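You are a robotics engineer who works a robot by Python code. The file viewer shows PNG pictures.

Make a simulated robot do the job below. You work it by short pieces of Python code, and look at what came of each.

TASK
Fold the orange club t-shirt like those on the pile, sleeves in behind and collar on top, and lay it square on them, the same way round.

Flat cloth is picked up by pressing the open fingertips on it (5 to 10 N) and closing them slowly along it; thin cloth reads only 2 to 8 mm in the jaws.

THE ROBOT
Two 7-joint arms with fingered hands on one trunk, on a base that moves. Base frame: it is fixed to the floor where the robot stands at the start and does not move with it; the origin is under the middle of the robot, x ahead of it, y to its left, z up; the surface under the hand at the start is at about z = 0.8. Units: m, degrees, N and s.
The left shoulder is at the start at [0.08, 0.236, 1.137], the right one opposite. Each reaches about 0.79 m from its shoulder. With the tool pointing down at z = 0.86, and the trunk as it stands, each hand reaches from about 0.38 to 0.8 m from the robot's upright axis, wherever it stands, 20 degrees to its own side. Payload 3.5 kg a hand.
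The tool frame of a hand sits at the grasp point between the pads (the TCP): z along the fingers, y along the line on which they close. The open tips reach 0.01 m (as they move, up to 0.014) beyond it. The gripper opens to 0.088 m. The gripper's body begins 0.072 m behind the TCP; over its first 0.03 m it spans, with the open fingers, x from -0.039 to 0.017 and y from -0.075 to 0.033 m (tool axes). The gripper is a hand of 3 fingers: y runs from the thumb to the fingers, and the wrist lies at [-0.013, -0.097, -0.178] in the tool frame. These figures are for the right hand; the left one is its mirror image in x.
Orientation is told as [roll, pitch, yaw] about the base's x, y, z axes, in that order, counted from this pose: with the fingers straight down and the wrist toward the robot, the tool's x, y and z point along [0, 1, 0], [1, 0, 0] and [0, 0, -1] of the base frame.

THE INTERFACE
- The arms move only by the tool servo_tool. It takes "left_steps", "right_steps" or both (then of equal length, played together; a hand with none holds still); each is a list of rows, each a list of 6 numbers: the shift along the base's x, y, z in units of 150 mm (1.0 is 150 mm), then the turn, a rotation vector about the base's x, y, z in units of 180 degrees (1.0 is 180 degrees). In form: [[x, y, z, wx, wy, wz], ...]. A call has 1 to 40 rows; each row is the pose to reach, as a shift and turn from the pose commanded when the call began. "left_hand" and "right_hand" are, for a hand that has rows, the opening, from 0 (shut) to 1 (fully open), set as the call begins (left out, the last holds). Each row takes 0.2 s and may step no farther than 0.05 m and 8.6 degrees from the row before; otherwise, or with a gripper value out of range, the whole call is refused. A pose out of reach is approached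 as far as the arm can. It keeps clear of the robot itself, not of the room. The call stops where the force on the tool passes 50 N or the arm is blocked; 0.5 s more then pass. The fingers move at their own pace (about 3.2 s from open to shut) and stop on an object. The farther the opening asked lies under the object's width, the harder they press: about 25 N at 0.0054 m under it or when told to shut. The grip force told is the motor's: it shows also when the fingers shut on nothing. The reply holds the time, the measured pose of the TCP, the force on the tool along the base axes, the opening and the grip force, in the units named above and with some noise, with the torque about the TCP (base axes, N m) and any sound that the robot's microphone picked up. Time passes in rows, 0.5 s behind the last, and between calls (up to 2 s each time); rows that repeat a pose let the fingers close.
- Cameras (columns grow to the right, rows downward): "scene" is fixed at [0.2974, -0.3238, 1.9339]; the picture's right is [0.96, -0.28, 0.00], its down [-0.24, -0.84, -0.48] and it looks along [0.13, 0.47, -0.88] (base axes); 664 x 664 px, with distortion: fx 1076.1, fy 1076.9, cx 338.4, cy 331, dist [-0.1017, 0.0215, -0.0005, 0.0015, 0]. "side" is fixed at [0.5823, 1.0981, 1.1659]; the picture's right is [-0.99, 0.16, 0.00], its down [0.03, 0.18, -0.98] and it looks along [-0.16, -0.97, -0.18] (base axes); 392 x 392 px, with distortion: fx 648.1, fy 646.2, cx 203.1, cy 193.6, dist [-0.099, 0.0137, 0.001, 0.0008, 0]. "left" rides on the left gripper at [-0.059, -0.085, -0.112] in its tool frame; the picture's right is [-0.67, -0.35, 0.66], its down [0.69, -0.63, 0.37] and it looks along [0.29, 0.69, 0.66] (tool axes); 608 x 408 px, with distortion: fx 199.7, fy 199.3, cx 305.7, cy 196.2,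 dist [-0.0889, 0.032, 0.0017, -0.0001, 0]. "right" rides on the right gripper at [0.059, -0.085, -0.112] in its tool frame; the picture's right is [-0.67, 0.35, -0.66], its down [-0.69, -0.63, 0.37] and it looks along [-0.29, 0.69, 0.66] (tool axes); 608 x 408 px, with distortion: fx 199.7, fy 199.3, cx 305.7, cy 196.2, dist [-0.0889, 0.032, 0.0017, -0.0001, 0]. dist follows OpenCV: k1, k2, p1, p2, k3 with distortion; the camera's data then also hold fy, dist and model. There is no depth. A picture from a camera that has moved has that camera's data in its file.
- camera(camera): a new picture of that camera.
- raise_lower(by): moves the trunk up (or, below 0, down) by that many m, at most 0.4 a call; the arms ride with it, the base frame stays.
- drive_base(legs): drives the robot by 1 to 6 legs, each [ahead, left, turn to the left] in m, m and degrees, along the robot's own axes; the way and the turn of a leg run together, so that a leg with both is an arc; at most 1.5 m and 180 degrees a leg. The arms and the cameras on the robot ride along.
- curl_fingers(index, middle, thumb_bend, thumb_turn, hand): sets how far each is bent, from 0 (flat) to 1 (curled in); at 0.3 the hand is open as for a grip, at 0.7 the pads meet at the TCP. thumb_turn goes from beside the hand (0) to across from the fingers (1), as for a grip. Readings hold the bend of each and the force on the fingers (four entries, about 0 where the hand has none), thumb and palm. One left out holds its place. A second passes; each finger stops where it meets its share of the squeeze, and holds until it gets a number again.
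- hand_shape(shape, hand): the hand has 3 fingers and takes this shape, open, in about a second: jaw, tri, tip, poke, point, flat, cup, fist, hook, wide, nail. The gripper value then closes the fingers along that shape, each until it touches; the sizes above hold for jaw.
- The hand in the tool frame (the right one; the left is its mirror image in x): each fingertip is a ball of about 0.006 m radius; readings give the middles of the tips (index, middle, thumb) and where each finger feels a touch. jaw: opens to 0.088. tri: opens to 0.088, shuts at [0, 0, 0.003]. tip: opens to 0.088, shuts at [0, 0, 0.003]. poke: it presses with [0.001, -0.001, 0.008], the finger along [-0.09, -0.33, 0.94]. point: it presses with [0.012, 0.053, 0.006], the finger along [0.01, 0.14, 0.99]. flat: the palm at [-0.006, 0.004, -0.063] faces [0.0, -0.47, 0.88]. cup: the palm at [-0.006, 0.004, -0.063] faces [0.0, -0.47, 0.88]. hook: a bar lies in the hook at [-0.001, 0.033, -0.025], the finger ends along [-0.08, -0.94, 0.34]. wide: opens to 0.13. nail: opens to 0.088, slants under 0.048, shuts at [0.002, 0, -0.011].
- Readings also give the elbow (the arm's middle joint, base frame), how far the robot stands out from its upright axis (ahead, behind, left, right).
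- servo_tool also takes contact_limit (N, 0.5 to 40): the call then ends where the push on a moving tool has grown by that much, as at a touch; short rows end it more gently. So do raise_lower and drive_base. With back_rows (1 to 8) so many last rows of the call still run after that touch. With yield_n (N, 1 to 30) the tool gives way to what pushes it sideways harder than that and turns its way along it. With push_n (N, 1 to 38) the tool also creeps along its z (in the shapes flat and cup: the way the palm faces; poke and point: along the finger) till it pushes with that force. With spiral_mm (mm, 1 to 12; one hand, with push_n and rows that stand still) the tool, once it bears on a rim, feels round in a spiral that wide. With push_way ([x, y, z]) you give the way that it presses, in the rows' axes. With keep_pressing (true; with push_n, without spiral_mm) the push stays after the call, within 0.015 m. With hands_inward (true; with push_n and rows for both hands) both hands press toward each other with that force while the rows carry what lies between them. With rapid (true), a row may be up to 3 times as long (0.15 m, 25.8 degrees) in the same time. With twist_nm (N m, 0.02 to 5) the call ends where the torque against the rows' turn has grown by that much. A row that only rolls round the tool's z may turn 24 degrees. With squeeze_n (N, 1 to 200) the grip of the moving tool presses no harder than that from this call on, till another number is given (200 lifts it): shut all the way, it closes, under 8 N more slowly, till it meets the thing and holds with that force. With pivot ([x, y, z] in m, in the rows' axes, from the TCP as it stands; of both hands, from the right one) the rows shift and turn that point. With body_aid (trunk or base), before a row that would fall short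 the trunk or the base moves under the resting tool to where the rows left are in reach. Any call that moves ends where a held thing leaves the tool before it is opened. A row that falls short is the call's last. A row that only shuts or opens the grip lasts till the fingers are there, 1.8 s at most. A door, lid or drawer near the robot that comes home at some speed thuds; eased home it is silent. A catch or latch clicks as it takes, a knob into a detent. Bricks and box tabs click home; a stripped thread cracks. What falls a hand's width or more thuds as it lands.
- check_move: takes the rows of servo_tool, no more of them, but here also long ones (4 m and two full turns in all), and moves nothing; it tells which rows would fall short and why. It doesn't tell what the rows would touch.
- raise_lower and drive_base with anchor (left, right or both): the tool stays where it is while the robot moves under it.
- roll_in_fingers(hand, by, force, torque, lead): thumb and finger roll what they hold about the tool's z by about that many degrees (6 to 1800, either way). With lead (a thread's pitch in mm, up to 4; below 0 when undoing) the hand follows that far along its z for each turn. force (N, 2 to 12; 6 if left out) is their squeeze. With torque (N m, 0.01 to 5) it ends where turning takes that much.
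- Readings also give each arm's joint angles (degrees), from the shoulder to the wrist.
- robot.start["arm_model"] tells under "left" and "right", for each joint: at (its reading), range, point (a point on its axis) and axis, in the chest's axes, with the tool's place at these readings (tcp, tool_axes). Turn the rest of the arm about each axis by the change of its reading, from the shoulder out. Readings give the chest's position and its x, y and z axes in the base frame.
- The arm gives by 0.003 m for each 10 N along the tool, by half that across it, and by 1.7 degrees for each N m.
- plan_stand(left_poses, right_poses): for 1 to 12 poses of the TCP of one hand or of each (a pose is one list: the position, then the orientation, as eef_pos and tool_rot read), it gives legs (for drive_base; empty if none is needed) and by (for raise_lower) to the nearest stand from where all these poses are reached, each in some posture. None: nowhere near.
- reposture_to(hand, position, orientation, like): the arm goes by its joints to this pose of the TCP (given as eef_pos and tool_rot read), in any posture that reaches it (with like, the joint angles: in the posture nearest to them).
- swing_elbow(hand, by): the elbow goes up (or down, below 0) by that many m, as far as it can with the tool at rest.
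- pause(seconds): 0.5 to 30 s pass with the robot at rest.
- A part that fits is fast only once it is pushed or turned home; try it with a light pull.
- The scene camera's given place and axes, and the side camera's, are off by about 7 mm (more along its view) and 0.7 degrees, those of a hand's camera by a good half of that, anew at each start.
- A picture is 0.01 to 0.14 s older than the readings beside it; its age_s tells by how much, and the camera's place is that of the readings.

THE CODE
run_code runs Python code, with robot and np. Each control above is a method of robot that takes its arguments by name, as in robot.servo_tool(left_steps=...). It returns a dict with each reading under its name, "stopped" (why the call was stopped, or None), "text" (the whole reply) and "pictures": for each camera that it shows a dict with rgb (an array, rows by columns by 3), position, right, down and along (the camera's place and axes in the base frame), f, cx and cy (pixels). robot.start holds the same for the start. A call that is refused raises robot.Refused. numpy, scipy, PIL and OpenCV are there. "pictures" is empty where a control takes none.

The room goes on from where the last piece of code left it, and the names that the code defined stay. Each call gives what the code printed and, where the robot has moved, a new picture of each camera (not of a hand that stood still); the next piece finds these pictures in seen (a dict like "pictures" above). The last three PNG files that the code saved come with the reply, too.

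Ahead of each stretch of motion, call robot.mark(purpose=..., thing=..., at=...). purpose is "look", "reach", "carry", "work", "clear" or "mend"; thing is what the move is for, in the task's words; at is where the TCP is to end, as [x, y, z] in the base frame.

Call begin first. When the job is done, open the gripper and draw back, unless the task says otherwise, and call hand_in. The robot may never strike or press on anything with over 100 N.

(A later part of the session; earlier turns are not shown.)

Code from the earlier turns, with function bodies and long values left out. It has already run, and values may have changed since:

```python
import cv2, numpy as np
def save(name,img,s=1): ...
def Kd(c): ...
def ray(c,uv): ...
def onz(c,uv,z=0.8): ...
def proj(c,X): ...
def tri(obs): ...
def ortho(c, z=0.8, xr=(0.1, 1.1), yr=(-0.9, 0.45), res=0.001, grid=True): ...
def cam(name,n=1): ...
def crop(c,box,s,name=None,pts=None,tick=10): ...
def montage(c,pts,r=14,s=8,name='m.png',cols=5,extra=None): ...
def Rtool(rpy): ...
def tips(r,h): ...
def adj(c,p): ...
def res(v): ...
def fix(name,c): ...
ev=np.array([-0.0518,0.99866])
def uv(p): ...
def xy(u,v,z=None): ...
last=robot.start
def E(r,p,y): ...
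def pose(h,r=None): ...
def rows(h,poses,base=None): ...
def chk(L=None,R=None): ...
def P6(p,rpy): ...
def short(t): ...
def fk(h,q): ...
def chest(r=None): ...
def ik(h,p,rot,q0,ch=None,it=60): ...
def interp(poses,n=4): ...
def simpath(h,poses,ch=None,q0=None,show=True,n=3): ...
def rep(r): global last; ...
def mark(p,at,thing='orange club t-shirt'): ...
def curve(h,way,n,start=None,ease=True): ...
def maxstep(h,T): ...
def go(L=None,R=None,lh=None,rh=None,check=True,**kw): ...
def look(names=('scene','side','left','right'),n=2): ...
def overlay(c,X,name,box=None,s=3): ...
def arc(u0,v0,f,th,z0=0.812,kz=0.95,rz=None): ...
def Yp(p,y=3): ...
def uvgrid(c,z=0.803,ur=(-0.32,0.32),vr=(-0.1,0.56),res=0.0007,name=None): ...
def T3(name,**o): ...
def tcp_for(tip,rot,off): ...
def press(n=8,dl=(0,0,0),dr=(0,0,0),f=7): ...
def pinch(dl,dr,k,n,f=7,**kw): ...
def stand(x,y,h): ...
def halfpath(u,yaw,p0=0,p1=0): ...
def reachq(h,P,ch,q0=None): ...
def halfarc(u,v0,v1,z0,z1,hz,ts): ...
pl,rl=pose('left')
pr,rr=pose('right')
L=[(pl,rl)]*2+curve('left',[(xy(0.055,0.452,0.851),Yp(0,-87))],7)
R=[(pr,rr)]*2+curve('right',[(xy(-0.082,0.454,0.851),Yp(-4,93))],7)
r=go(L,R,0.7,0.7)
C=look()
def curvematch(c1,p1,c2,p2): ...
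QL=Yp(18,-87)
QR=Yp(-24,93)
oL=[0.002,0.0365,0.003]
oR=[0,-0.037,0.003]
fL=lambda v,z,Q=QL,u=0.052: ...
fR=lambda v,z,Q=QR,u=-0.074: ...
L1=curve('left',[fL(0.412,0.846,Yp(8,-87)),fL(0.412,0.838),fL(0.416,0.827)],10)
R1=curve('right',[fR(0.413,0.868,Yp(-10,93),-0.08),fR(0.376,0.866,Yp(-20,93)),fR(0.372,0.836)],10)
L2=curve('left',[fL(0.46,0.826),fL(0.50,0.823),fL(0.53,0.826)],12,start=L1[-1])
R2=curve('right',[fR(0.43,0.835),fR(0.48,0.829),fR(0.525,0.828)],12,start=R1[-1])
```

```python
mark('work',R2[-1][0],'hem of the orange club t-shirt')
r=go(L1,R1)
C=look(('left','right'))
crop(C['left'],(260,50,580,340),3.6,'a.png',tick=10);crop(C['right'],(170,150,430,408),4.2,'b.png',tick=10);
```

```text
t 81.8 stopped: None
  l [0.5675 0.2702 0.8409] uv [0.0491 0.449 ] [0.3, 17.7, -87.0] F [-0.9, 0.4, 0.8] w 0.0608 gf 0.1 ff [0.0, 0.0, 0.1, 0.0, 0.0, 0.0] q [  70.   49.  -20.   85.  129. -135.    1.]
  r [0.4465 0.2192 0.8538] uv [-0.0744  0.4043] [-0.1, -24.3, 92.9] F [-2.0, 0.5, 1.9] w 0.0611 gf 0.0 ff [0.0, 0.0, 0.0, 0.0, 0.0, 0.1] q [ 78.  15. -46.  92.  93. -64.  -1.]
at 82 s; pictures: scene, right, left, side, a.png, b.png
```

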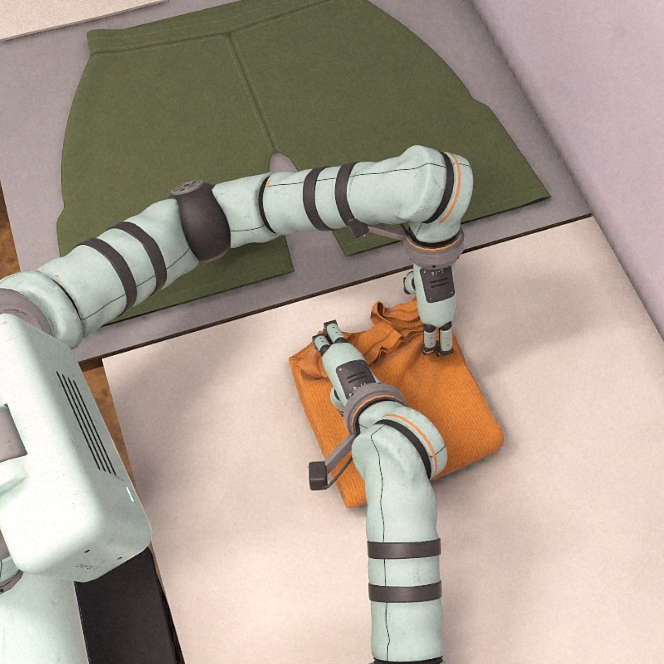

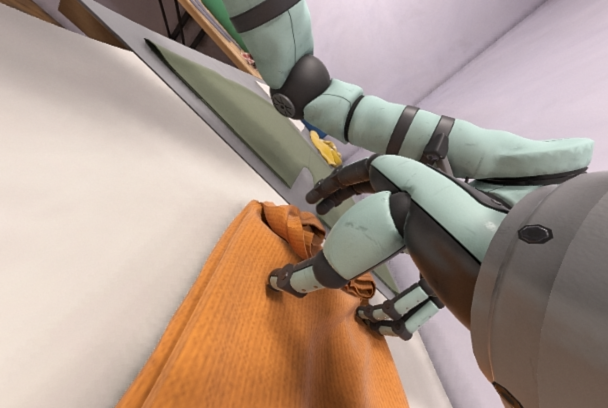

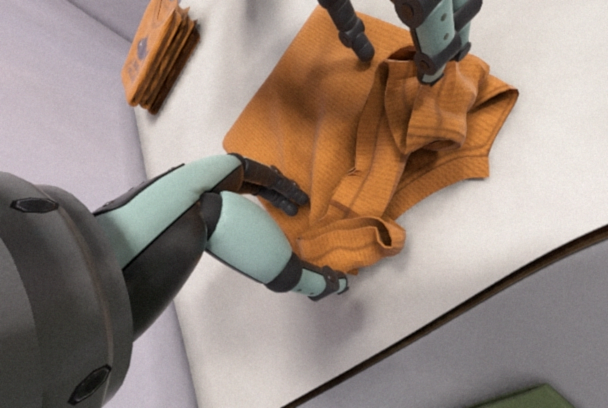

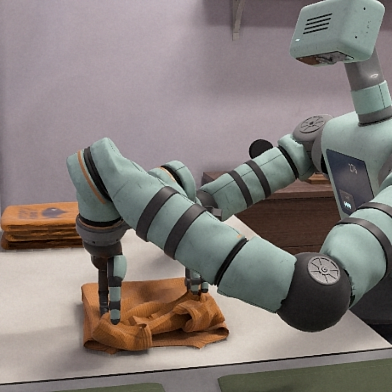

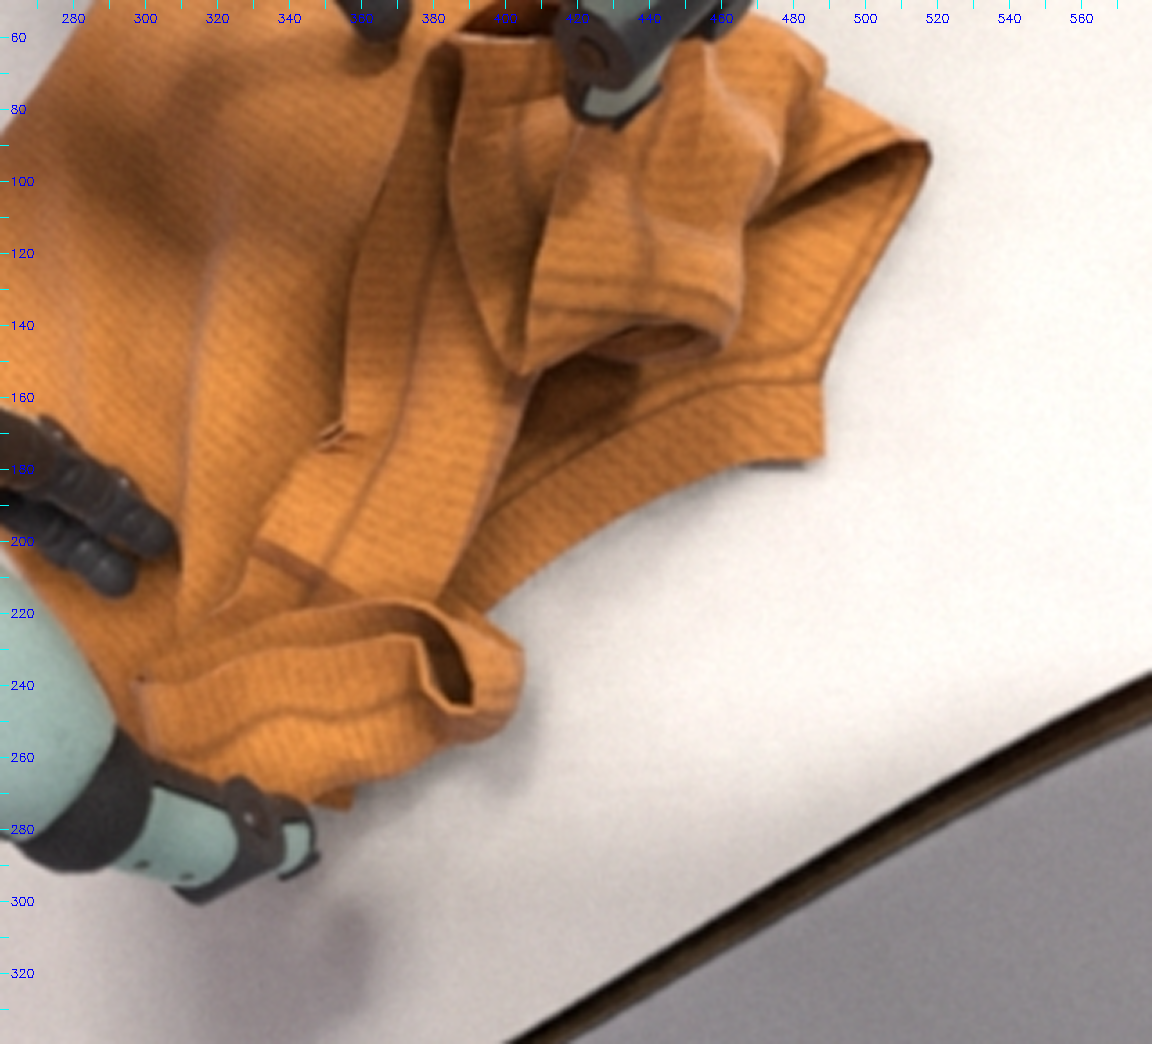

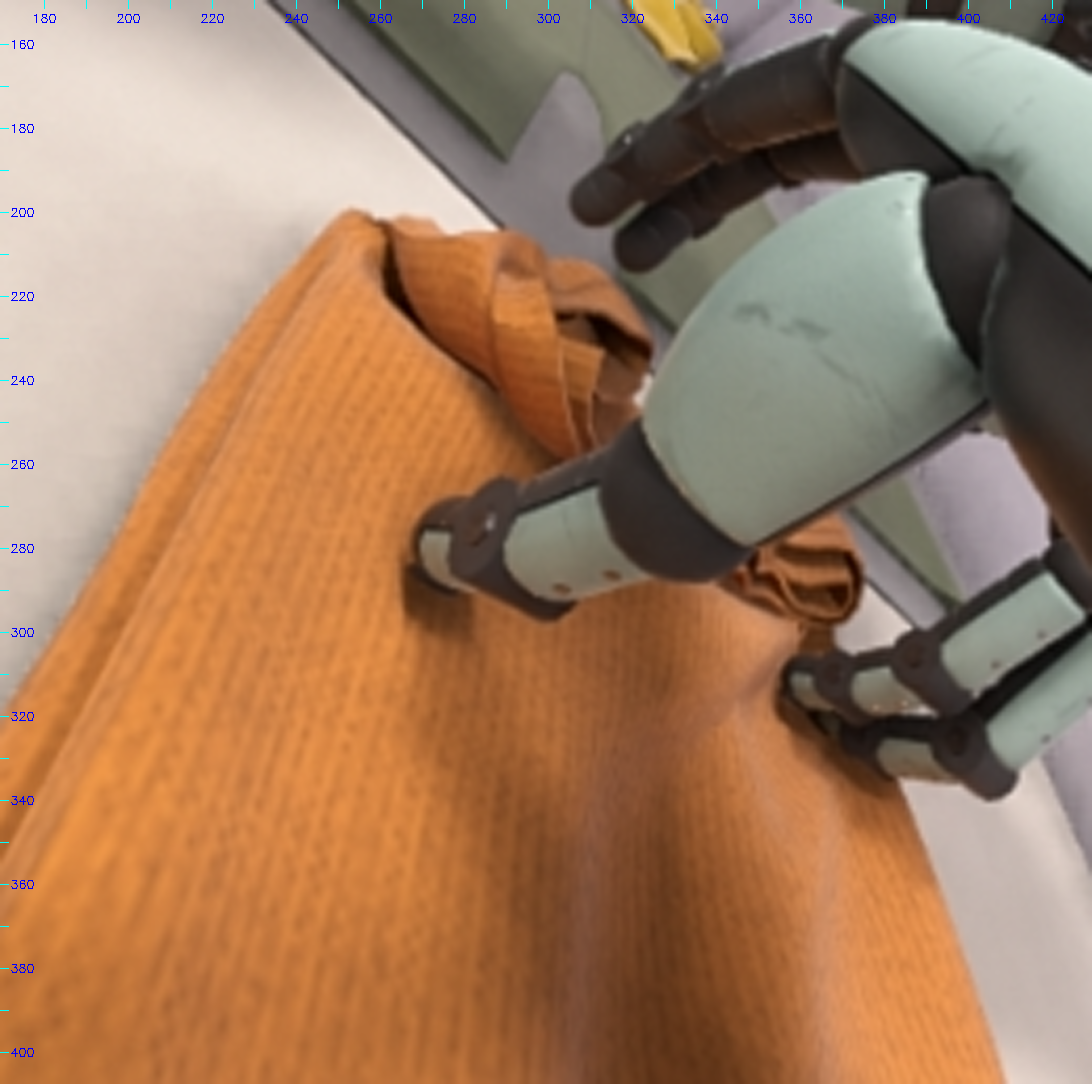

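```python
r=go(L2,R2)
C=look()
uvgrid(C['scene'],0.825,name='a.png',ur=(-0.18,0.15),vr=(0.18,0.56),res=0.0004);crop(C['side'],(60,250,250,370),6,'c.png',tick=20);
```

```text
t 84.6 stopped: None
  l [0.5623 0.386  0.8398] uv [0.0499 0.5649] [-0.2, 18.1, -87.1] F [-0.6, -0.6, 0.8] w 0.0608 gf 0.1 ff [0.0, 0.1, 0.0, 0.0, 0.1, 0.0] q [  64.   58.  -12.   77.  134. -141.  -10.]
  r [0.4393 0.3726 0.8453] uv [-0.0736  0.5579] [0.1, -23.9, 93.0] F [-1.8, -2.1, 0.5] w 0.0611 gf 0.1 ff [0.1, 0.0, 0.1, 0.1, 0.1, 0.1] q [ 97.  -7. -56.  54.  99. -47. -16.]
at 85 s; pictures: scene, right, left, side, a.png, c.png
```

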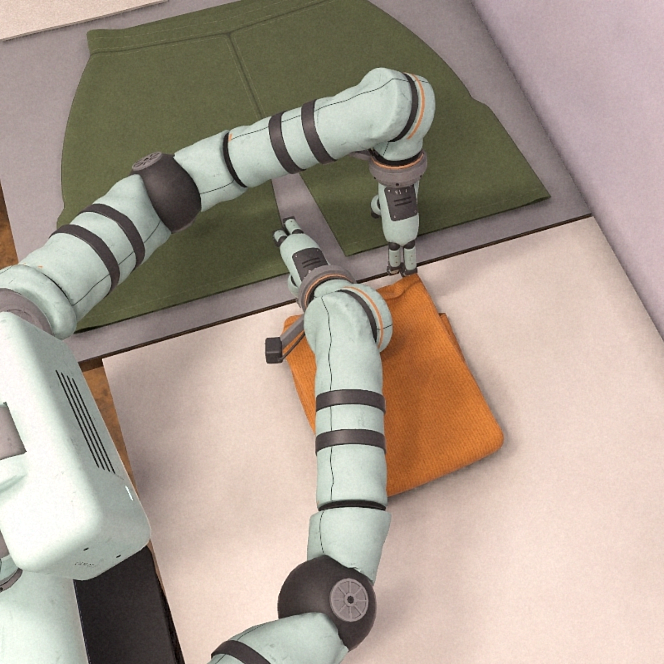

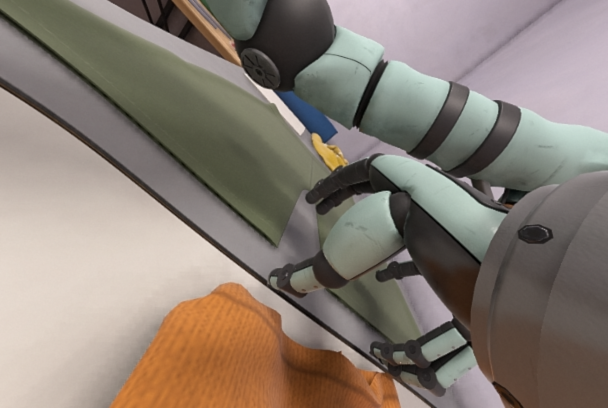

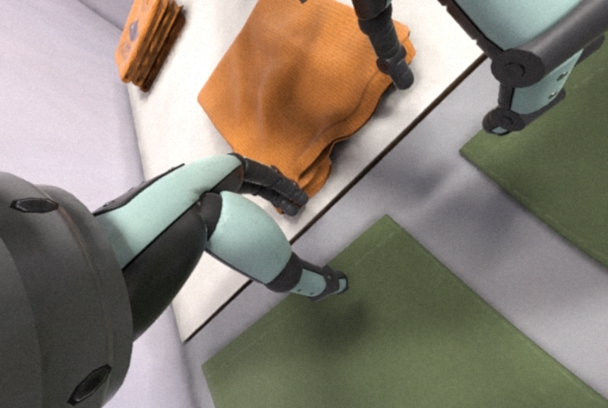

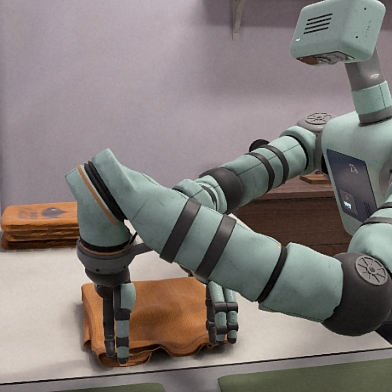

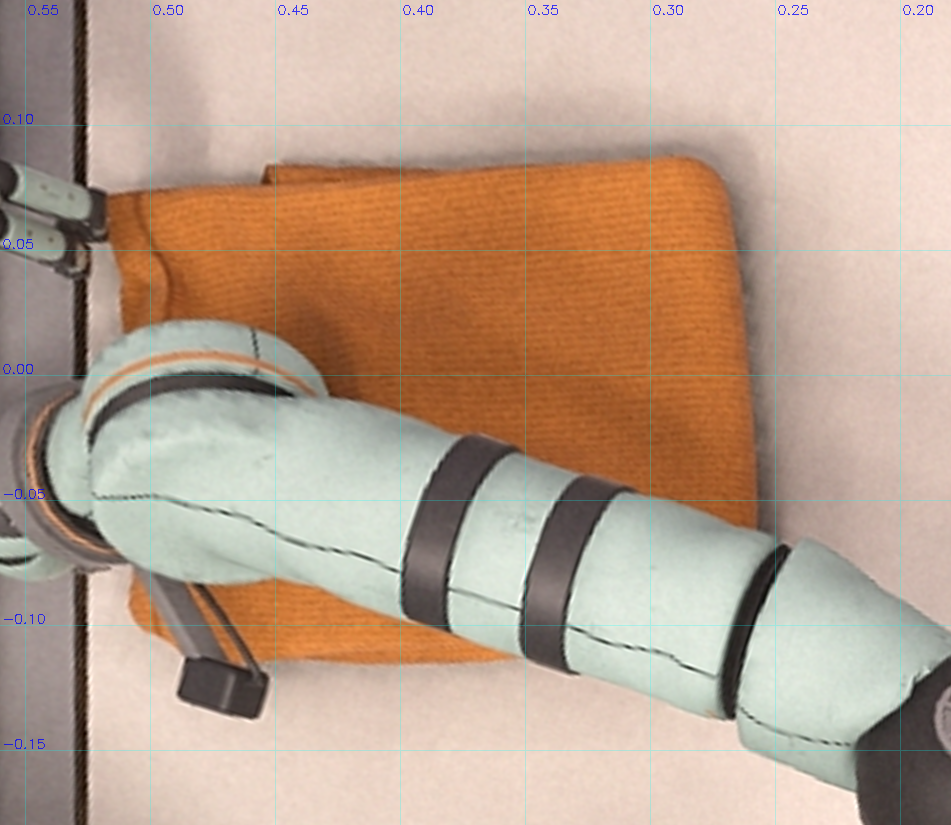

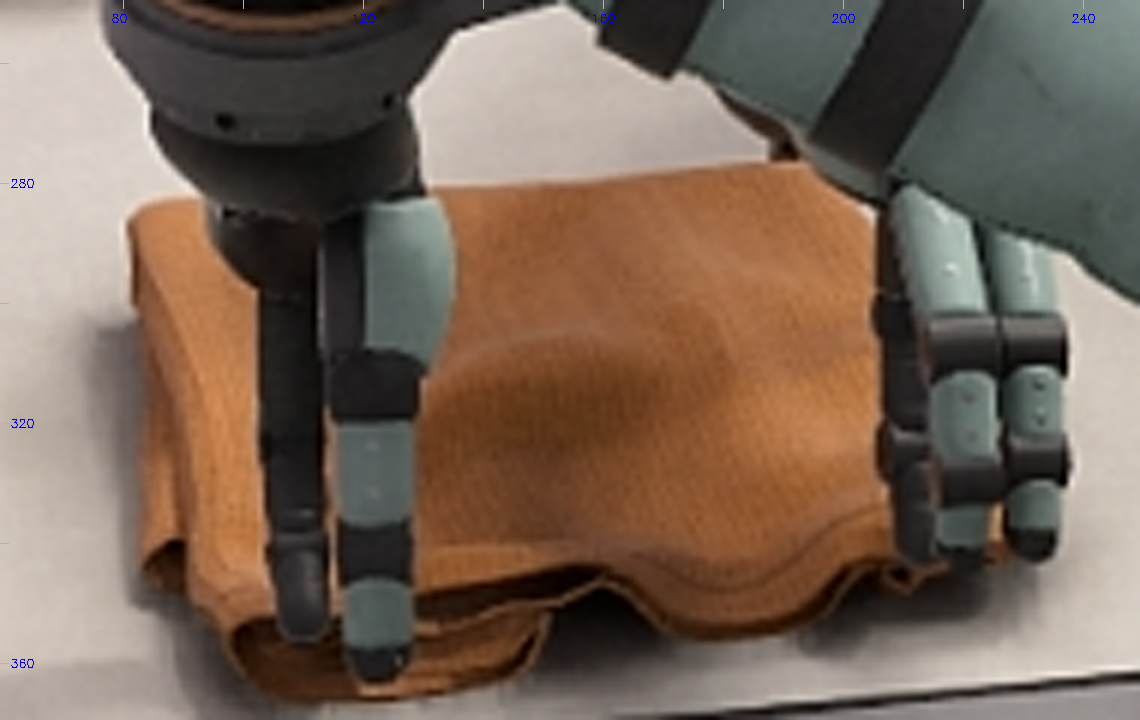

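```python
def basepose(r=None): return np.array((r or last)['robot x, y, heading'])
def emul(P,st_):
    b=basepose();Rd=E(0,0,b[2]-st_[2])
    return [(Rd.apply(np.array(p)-[st_[0],st_[1],0])+[b[0],b[1],0],Rd*r) for p,r in P]
def pickposes(yl=76,yr=110,pit=-13):
    L=[(xy(-0.084,0.25,0.93),Yp(pit,yl)),(xy(-0.084,0.262,0.81),Yp(pit,yl)),(xy(-0.084,0.285,0.815),Yp(pit,yl)),(xy(-0.084,0.27,0.95),Yp(0,yl)),(xy(-0.084,0.24,1.08),Yp(0,yl))]
    R=[(xy(0.059,0.26,0.93),Yp(pit,yr)),(xy(0.059,0.272,0.81),Yp(pit,yr)),(xy(0.059,0.295,0.815),Yp(pit,yr)),(xy(0.059,0.28,0.95),Yp(0,yr)),(xy(0.059,0.25,1.08),Yp(0,yr))]
    return L,R
PL,PR=pickposes()
for st_ in [(-0.03,-0.1,20),(-0.04,-0.14,28),(-0.04,-0.18,28),(-0.045,-0.16,35),(-0.045,-0.2,35),(-0.045,-0.2,42),(-0.045,-0.25,42),(-0.045,-0.25,50)]:
    ch=stand(*st_)
    a=reachq('left',PL,ch);b=reachq('right',PR,ch)
    pl,rl=pose('left');pr,rr=pose('right')
    L=[(pl+[0,0,0.1],rl),(np.array([0.55,0.25,0.97]),Yp(0,0))]+emul(PL,st_);R=[(pr+[0,0,0.1],rr),(np.array([0.55,-0.15,0.95]),Yp(0,85))]+emul(PR,st_)
    print(st_,a[:2],a[2],b[:2],b[2]);print('    ',short(chk(L,R)))
```

```text
(-0.03, -0.1, 20) (np.float64(0.001), 0) [ 163.   26. -111.   76.  164. -125.  164.] (np.float64(0.0), 30) [ 117.   27.  -24.   34.  133. -134.   -1.]
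     left hand would fall short: row 4, 5 (row 4: the arm would meet the robot's body; short by 0.093 m and 0.0 degrees; another posture of the arm reaches the last pose; with body_aid the robot looks for a place from which the rows ar
(-0.04, -0.14, 28) (np.float64(0.0), 6) [ 157.   21. -104.   66.  158. -128.  158.] (np.float64(0.0), 30) [ 114.   34.  -25.   38.  134. -133.    2.]
     left hand would fall short: row 4, 5 (row 4: the arm would meet the robot's body; short by 0.098 m and 0.0 degrees; another posture of the arm reaches the last pose; with body_aid the robot looks for a place from which the rows ar
(-0.04, -0.18, 28) (np.float64(0.0), 9) [ 156.   27. -105.   70.  154. -125.  155.] (np.float64(0.003), 10) [ 125.   24.  -17.   12.  115. -127.  -15.]
     left hand would fall short: row 4 (row 4: the arm would meet the robot's body; short by 0.028 m and 0.0 degrees; another posture of the arm reaches the last pose; with body_aid the robot looks for a place from which the rows are i
(-0.045, -0.16, 35) (np.float64(0.0), 12) [ 153.   13.  -96.   54.  152. -133.  154.] (np.float64(0.0), 26) [ 110.   44.  -27.   47.  138. -132.    6.]
     left hand would fall short: row 3, 4, 5 (row 3: the arm would meet the robot's body; short by 0.018 m and 2.0 degrees; another posture of the arm reaches the last pose; with body_aid the robot looks for a place from which the rows
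(-0.045, -0.2, 35) (np.float64(0.0), 13) [ 151.   18.  -97.   58.  148. -129.  150.] (np.float64(0.0), 29) [ 116.   35.  -22.   31.  126. -131.   -1.]
     every row is in reach
(-0.045, -0.2, 42) (np.float64(0.0), 16) [ 149.    6.  -87.   42.  143. -134.  145.] (np.float64(0.0), 27) [ 107.   50.  -27.   49.  137. -131.    8.]
     left hand would fall short: row 3, 4, 7 (row 3: the arm would meet the robot's body; short by 0.023 m and 2.0 degrees; no clear posture reaches the last pose from here; it does with the base 0.1 m ahead and 0.0 to the left; it doe
(-0.045, -0.25, 42) (np.float64(0.0), 17) [ 147.   12.  -89.   46.  138. -130.  139.] (np.float64(0.0), 27) [ 115.   38.  -21.   29.  122. -129.   -2.]
     left hand would fall short: row 7 (row 7: the arm would meet the robot's body; short by 0.025 m and 0.0 degrees; the last pose is in reach with the trunk moved by 0.05 m; with body_aid the robot looks for a place from which the ro
(-0.045, -0.25, 50) (np.float64(0.004), 10) [ 148.  -11.  -73.   12.  121. -128.  120.] (np.float64(0.0), 29) [ 105.   56.  -26.   49.  135. -130.    9.]
     left hand would fall short: row 3, 4, 6, 7 (row 3: the arm would meet the robot's body; short by 0.034 m and 2.0 degrees; no clear posture reaches the last pose from here; it does with the base 0.0 m ahead and -0.1 to the left; it
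at 85 s; pictures: scene, side
```

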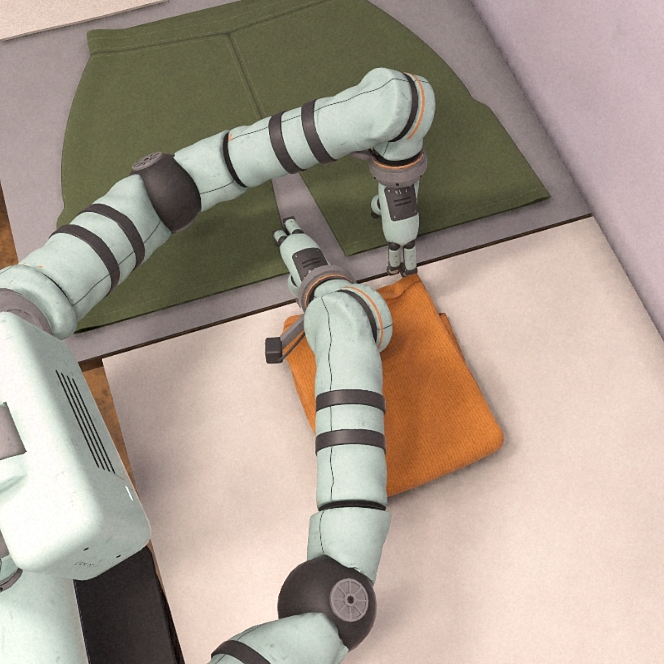

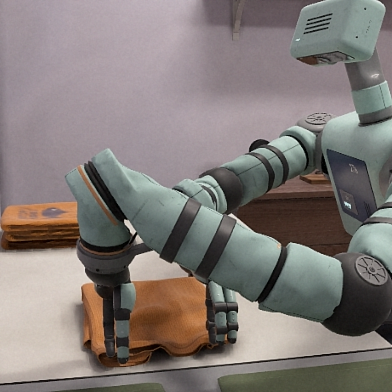

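```python
def test(st_,yl,yr,pitl,pitr):
    PL,_=pickposes(yl,yr,pitl);_,PR=pickposes(yl,yr,pitr)
    PL=PL[:4];PR=PR[:4]
    pl,rl=pose('left');pr,rr=pose('right')
    L=[(pl+[0,0,0.1],rl),(np.array([0.57,0.25,0.97]),Yp(0,-10))]+emul(PL,st_);R=[(pr+[0,0,0.1],rr),(np.array([0.55,-0.1,0.95]),Yp(0,85))]+emul(PR,st_)
    t=chk(L,R)
    if 'every row' in t: return 'ok'
    return ';'.join(l[0]+':'+l.split('(row ')[1][:70].replace('the arm would meet the robot\'s ','') for l in t.split('\n') if 'short:' in l)
for yl in [76,66]:
  for hd in [28,35,40]:
    for y in [-0.18,-0.22,-0.26]:
        print(yl,hd,y,[test((x,y,hd),yl,108,-13,-13) for x in (-0.035,-0.06)])
```

```text
76 28 -0.18 ['l:4: body; short by 0.029 m and 0.0 degre', 'l:4: body; short by 0.008 m and 0.0 degre']
76 28 -0.22 ['ok', 'r:5: the arm is stretched; short by 0.012 m and 0.0 degrees; the last po']
76 28 -0.26 ['r:5: the arm is stretched; short by 0.02 m and 0.0 degrees; no clear pos', 'r:3: the arm is stretched; short by 0.015 m and 1.0 degrees; no clear po']
76 35 -0.18 ['l:4: body; short by 0.118 m and 0.0 degre', 'l:3: body; short by 0.01 m and 2.0 degree']
76 35 -0.22 ['ok', 'ok']
76 35 -0.26 ['ok', 'r:6: the arm is stretched; short by 0.068 m and 6.0 degrees; the last po']
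76 40 -0.18 ['l:3: body; short by 0.023 m and 3.0 degre', 'l:3: body; short by 0.023 m and 3.0 degre']
76 40 -0.22 ['ok', 'ok']
76 40 -0.26 ['ok', 'ok']
66 28 -0.18 ['ok', 'ok']
66 28 -0.22 ['ok', 'r:5: the arm is stretched; short by 0.012 m and 0.0 degrees; the last po']
66 28 -0.26 ['r:5: the arm is stretched; short by 0.02 m and 0.0 degrees; no clear pos', 'r:3: the arm is stretched; short by 0.015 m and 1.0 degrees; no clear po']
66 35 -0.18 ['ok', 'ok']
66 35 -0.22 ['ok', 'ok']
66 35 -0.26 ['ok', 'r:6: the arm is stretched; short by 0.068 m and 6.0 degrees; the last po']
66 40 -0.18 ['ok', 'ok']
66 40 -0.22 ['ok', 'ok']
66 40 -0.26 ['ok', 'ok']
at 85 s; pictures: scene, side
```

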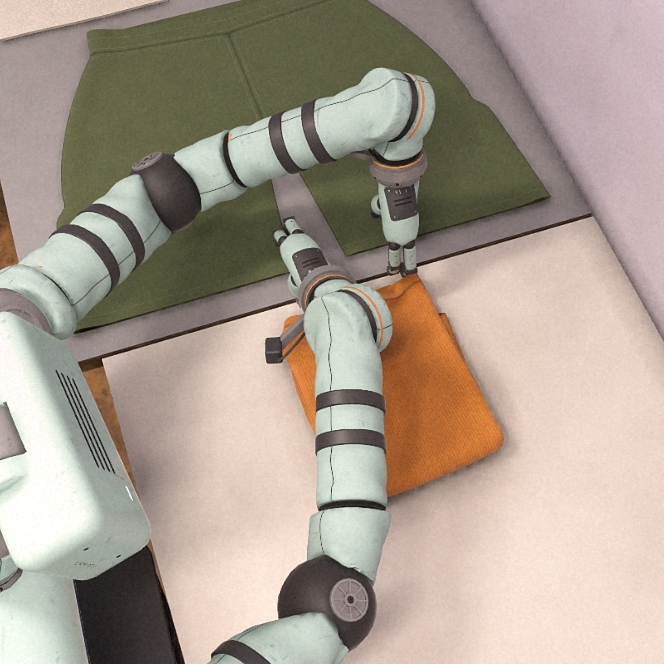

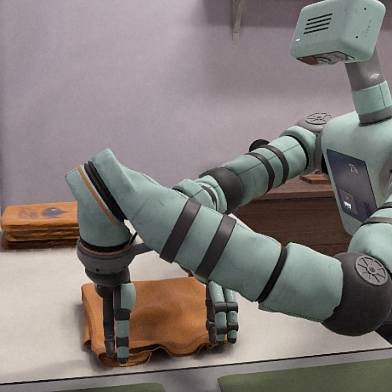

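```python
ST=(-0.045,-0.225,36)
YL,YR=72,108
preL=emul([(xy(-0.084,0.235,0.95),Yp(-8,YL))],ST)[0];preR=emul([(xy(0.059,0.245,0.95),Yp(-8,YR))],ST)[0]
print(preL[0],preL[1].as_euler('xyz',degrees=True),preR[0],preR[1].as_euler('xyz',degrees=True))
pl,rl=pose('left');pr,rr=pose('right')
L=curve('left',[(pl+[0,0,0.05],Yp(14,-80)),(np.array([0.59,0.32,0.96]),Yp(0,-45)),(np.array([0.57,0.16,0.97]),Yp(0,0)),preL],24)
R=curve('right',[(pr+[0,-0.01,0.05],Yp(-20,93)),(np.array([0.46,0.2,0.96]),Yp(-10,90)),(np.array([0.56,-0.03,0.97]),Yp(-8,82)),preR],24)
print(maxstep('left',L),maxstep('right',R),short(chk(L,R)))
```

```text
[ 0.5397 -0.0472  0.95  ] [ 0. -8. 36.] [ 0.665  -0.1168  0.95  ] [ 0. -8. 72.]
(np.float64(0.029529840311061914), np.float64(7.886281430696615)) (np.float64(0.037468656455513616), np.float64(1.845273782491394)) every row is in reach
at 85 s; pictures: scene, side
```

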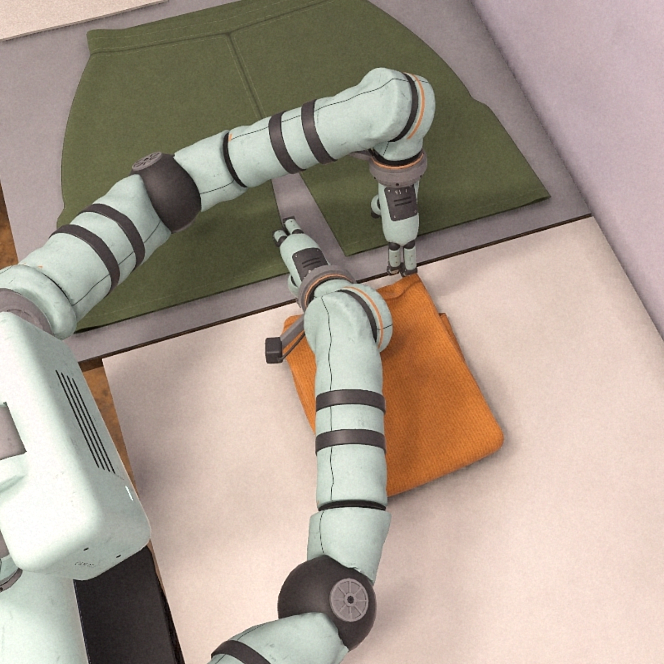

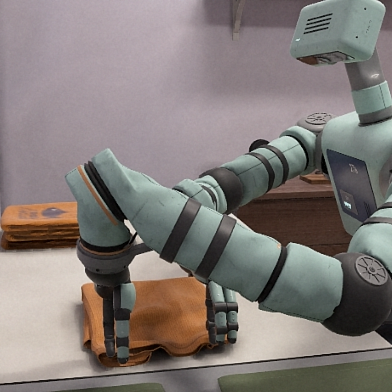

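```python
mark('reach',xy(-0.084,0.262,0.815))
r=go(L,R,0.48,0.48)
print(r['left_elbow'],r['right_elbow'])
C3=look(n=4);C=C3
uvgrid(C['scene'],0.82,name='a.png',ur=(-0.18,0.15),vr=(0.18,0.56),res=0.0004);crop(C['side'],(60,250,250,370),6,'c.png',tick=20);
```

```text
t 90.6 stopped: None
  l [ 0.5403 -0.0492  0.9511] uv [0.0054 0.1314] [0.2, -7.9, 36.2] F [-0.8, 0.1, -0.5] w 0.0418 gf 0.0 ff [0.0, 0.1, 0.0, 0.1, 0.0, 0.0] q [ 136.   19.  -92.   78.  126. -126.  163.]
  r [ 0.6646 -0.1171  0.9506] uv [0.126  0.0571] [-0.2, -8.1, 72.1] F [-2.2, -0.6, -0.1] w 0.0409 gf 0.1 ff [0.0, 0.0, 0.1, 0.0, 0.0, 0.0] q [ 98.  53. -52.  62. 137. -86. -17.]
[0.368, 0.168, 1.16] [0.381, -0.347, 1.038]
at 91 s; pictures: scene, right, left, side, a.png, c.png
```

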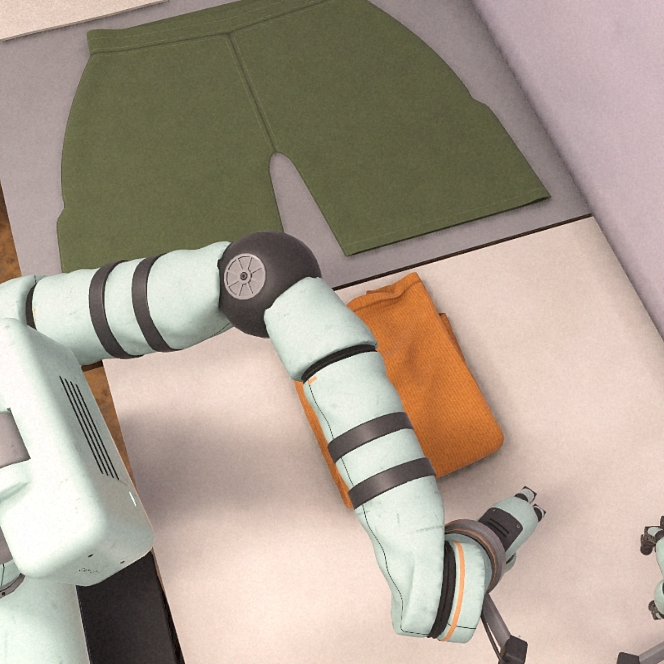

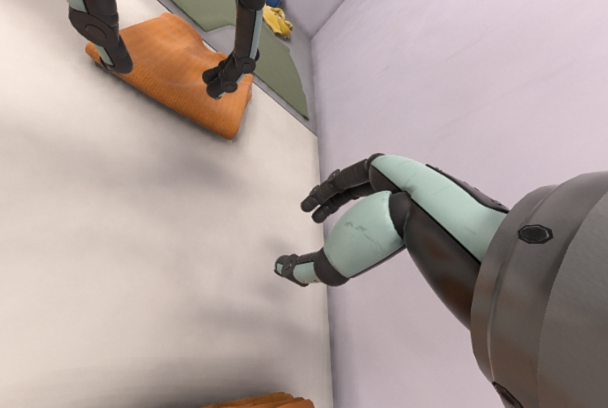

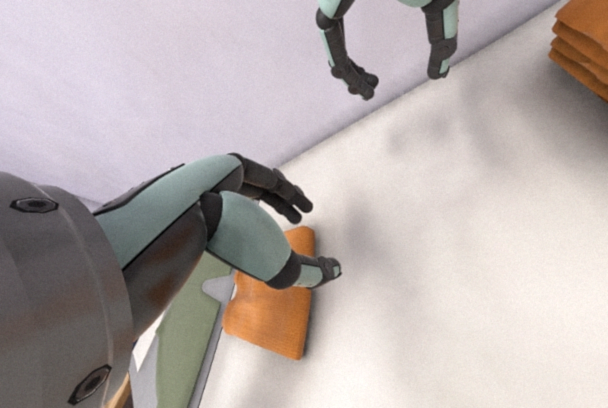

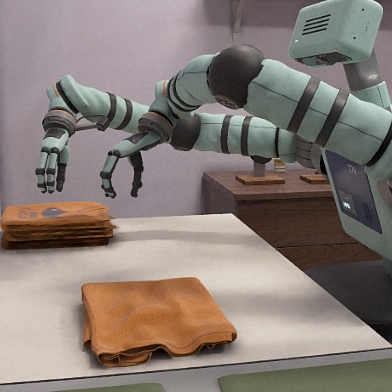

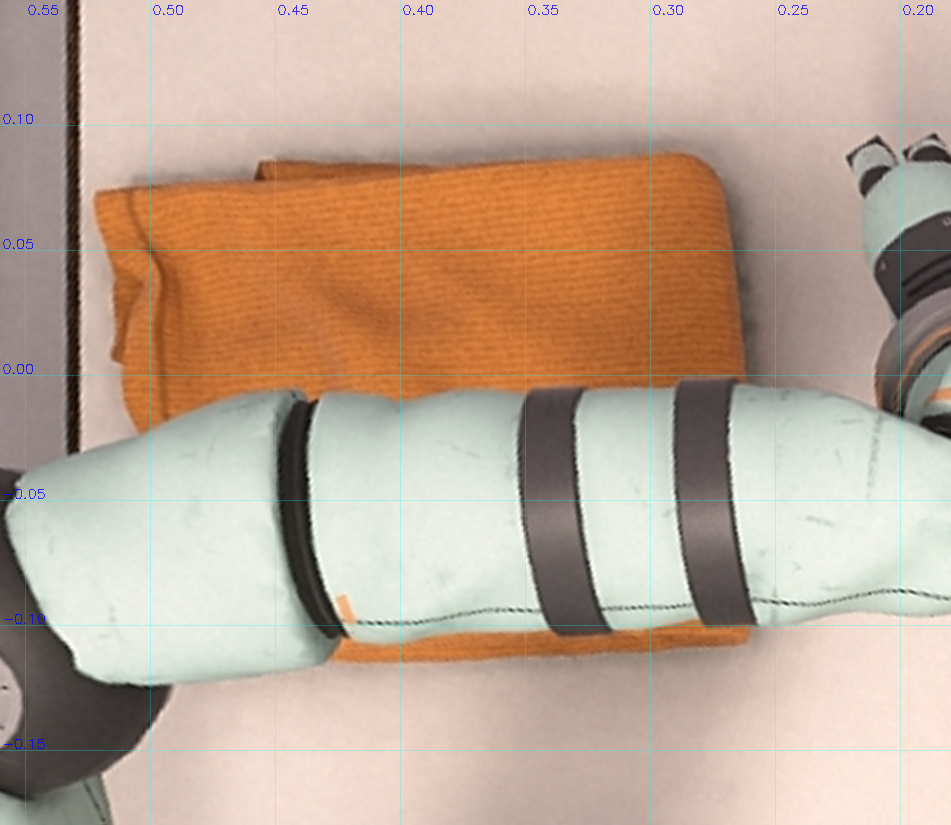

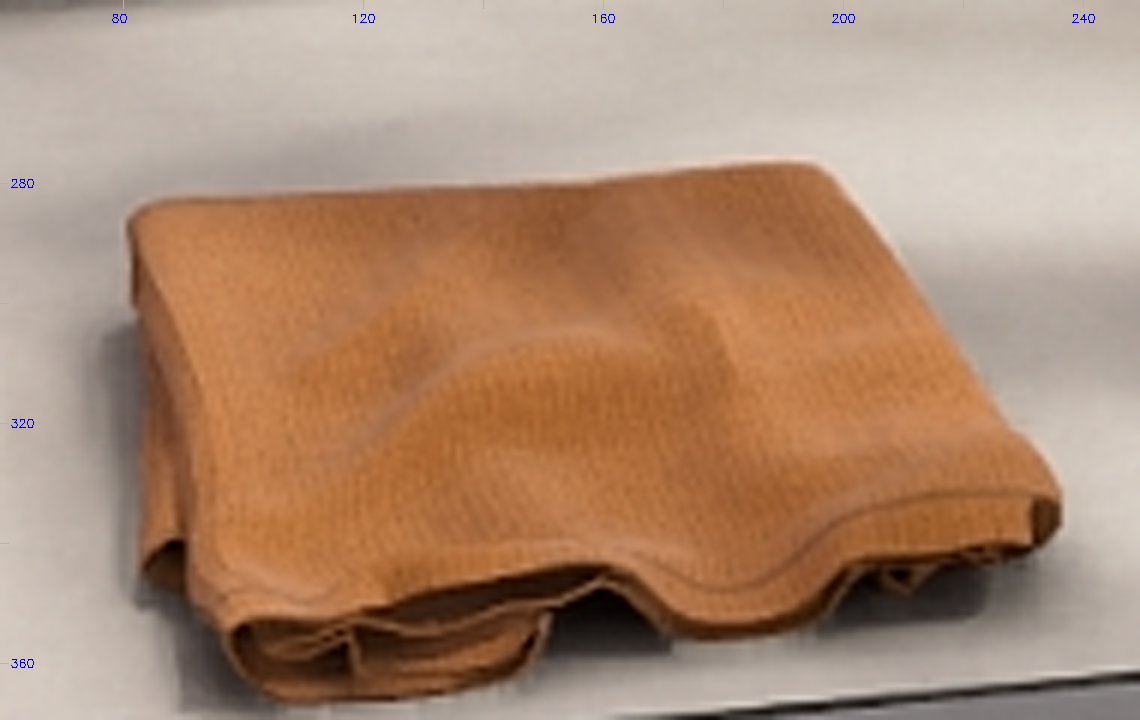

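```python
for st_ in [ST,(-0.045,-0.235,38),(-0.055,-0.215,35),(-0.035,-0.235,35),(-0.05,-0.24,40)]:
    PL,PR=pickposes(YL,YR,-13)
    print(st_,short(chk(emul(PL,st_),emul(PR,st_))))
    ch=stand(*st_);print('   ',reachq('left',PL[:3],ch,last['left_joint angles']),reachq('right',PR[1:3],ch,last['right_joint angles']))
crop(C['right'],(70,0,270,150),6,'a.png',tick=10);crop(C['left'],(210,210,340,370),6,'b.png',tick=10);
def leg_to(st_):
    b=basepose();d=E(0,0,-b[2]).apply([st_[0]-b[0],st_[1]-b[1],0])[:2];th=np.radians(st_[2]-b[2])
    if abs(th)<1e-3: return [float(d[0]),float(d[1]),0.0]
    V=np.array([[np.sin(th),-(1-np.cos(th))],[1-np.cos(th),np.sin(th)]])/th
    a=np.linalg.solve(V,d);return [float(a[0]),float(a[1]),float(np.degrees(th))]
print(leg_to(ST))
```

```text
(-0.045, -0.225, 36) every row is in reach
    (np.float64(0.0), 14, array([ 142.,    8., -128.,   83.,  115.,  -83.,  158.]), array([0.17, 0.07, 1.2 ])) (np.float64(0.0), 39, array([ 83.,  34., -34.,  49., 118., -80., -32.]), array([ 0.48, -0.27,  0.94]))
(-0.045, -0.235, 38) every row is in reach
    (np.float64(0.0), 15, array([ 140.,    9., -125.,   81.,  113.,  -85.,  156.]), array([0.16, 0.08, 1.19])) (np.float64(0.0), 39, array([ 82.,  36., -34.,  51., 118., -80., -31.]), array([ 0.48, -0.27,  0.94]))
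(-0.055, -0.215, 35) every row is in reach
    (np.float64(0.0), 14, array([ 141.,    8., -128.,   81.,  116.,  -84.,  157.]), array([0.17, 0.08, 1.2 ])) (np.float64(0.0), 38, array([ 84.,  33., -32.,  45., 118., -83., -34.]), array([ 0.47, -0.26,  0.94]))
(-0.035, -0.235, 35) every row is in reach
    (np.float64(0.0), 12, array([ 143.,   11., -130.,   88.,  114.,  -81.,  159.]), array([0.17, 0.07, 1.22])) (np.float64(0.0), 40, array([ 85.,  32., -36.,  48., 117., -79., -32.]), array([ 0.48, -0.27,  0.94]))
(-0.05, -0.24, 40) every row is in reach
    (np.float64(0.0), 17, array([ 136.,    8., -121.,   76.,  111.,  -89.,  154.]), array([0.16, 0.08, 1.18])) (np.float64(0.0), 39, array([ 81.,  38., -33.,  51., 118., -80., -31.]), array([ 0.48, -0.27,  0.94]))
[-0.10208387836251133, -0.22765701428838103, 36.0]
at 91 s; pictures: scene, side, a.png, b.png
```

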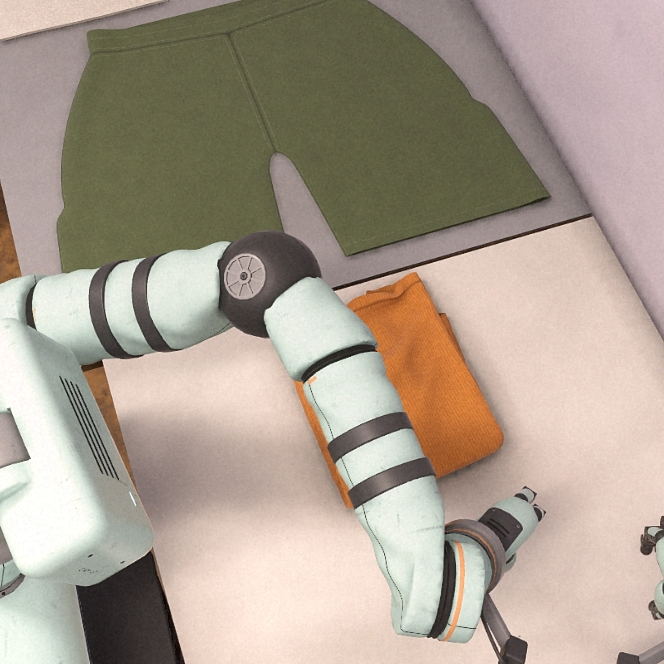

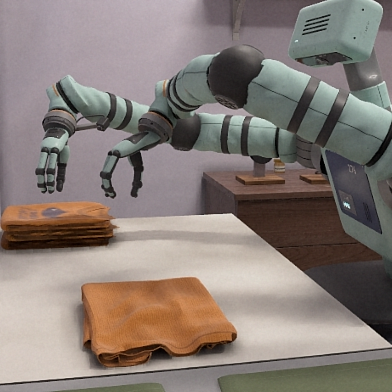

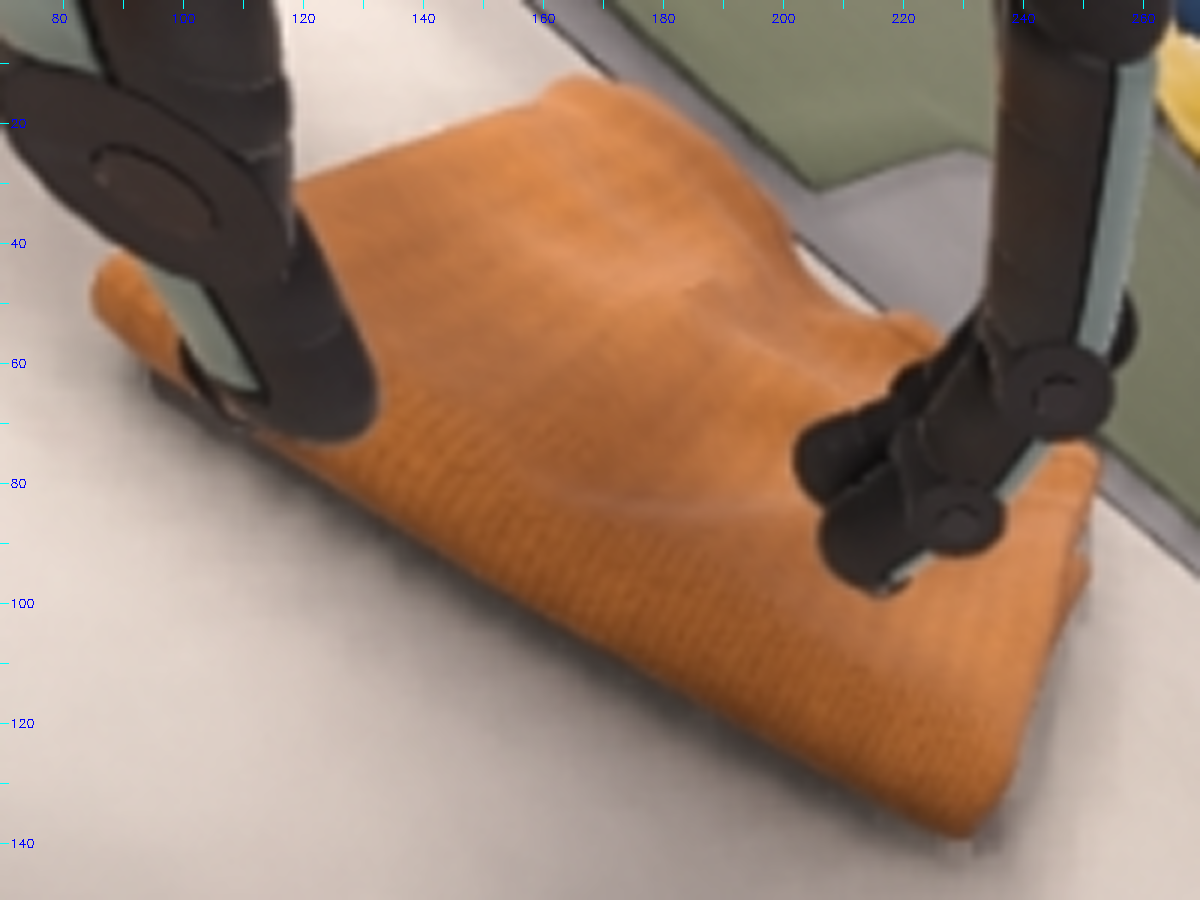

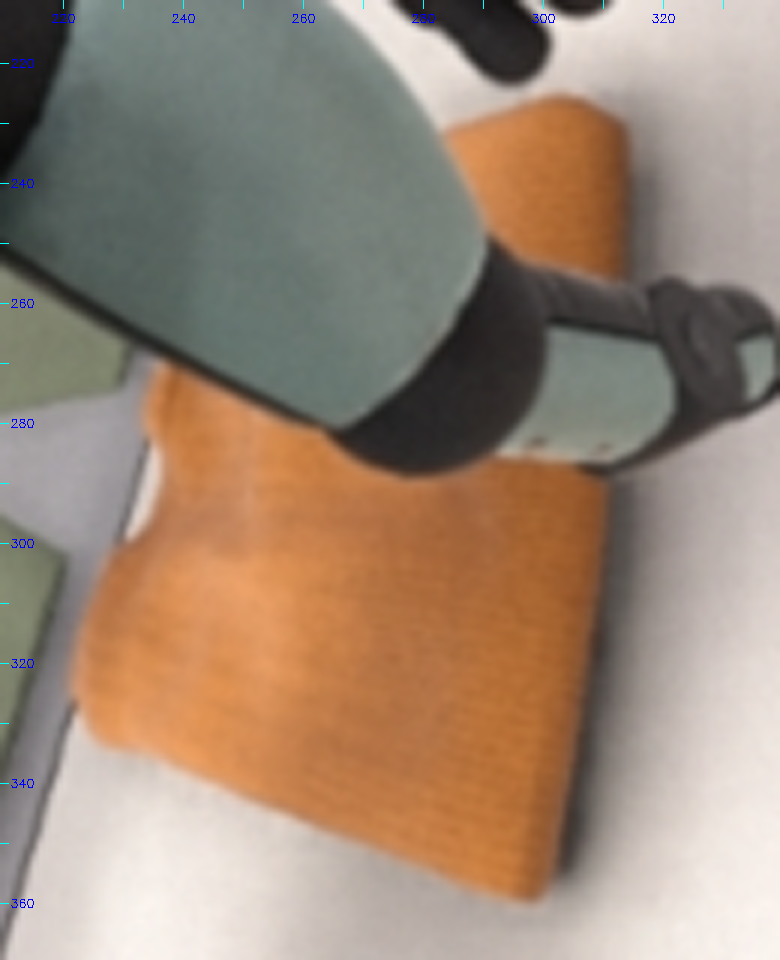

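```python
def plane(c,p1,p2):
    r=ray(c,[p1,p2]);n=np.cross(r[0],r[1]);n/=np.linalg.norm(n);return n,np.array(c['position'])
def fitloop(u,sil):
    A=[];b=[]
    for c,p1,p2 in sil:
        n,o=plane(c,p1,p2);inside=xy(u,0.29,0.815)
        if n@(inside-o)<0:n=-n
        A.append([n[:2]@ev,n[2],-1]);b.append(n@(o-xy(u,0,0)))
    A.append([0,1,-1]);b.append(0.8005)
    s,res_,*_=np.linalg.lstsq(np.array(A),np.array(b),rcond=None);return s,np.array(A)@s-b
print('far',fitloop(0.06,[(C['right'],(200,123.5),(222,136.5)),(C['left'],(314,236),(314,252)),(C['scene'],(470,465),(497,452)),(C['side'],(88,283),(110,281.5))]))
print('near',fitloop(-0.085,[(C['right'],(112,72.5),(140,88.5)),(C['left'],(305.5,325),(301,355)),(C['side'],(172,277.5),(190,276.3))]))
ST=(-0.047,-0.232,38)
mark('reach',xy(-0.084,0.262,0.815))
r=rep(robot.drive_base(legs=[leg_to(ST)]));print(r['robot x, y, heading'],r['left_elbow'],r['right_elbow'])
```

```text
far (array([0.2864, 0.8181, 0.0171]), array([-0.0014,  0.0002,  0.0009, -0.0002,  0.0005]))
near (array([0.2807, 0.8171, 0.0166]), array([ 0.0004, -0.0003,  0.    , -0.    ]))
t 92.9 stopped: None
  l [0.4383 0.0481 0.9498] uv [-0.0914  0.2338] [0.2, -7.8, 73.4] F [-0.1, -2.0, 0.3] w 0.0418 gf 0.1 ff [0.1, 0.0, 0.0, 0.0, 0.0, 0.1] q [ 136.   19.  -92.   78.  126. -126.  163.]
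  r [0.5783 0.0699 0.95  ] uv [0.0495 0.2484] [-0.2, -8.0, 109.4] F [-1.9, -2.0, -0.4] w 0.0409 gf 0.2 ff [0.0, 0.1, 0.1, 0.1, 0.1, 0.1] q [ 98.  53. -52.  62. 137. -86. -17.]
[-0.0447, -0.2364, 37.1] [0.17, 0.116, 1.16] [0.491, -0.286, 1.038]
at 93 s; pictures: scene, right, left, side
```

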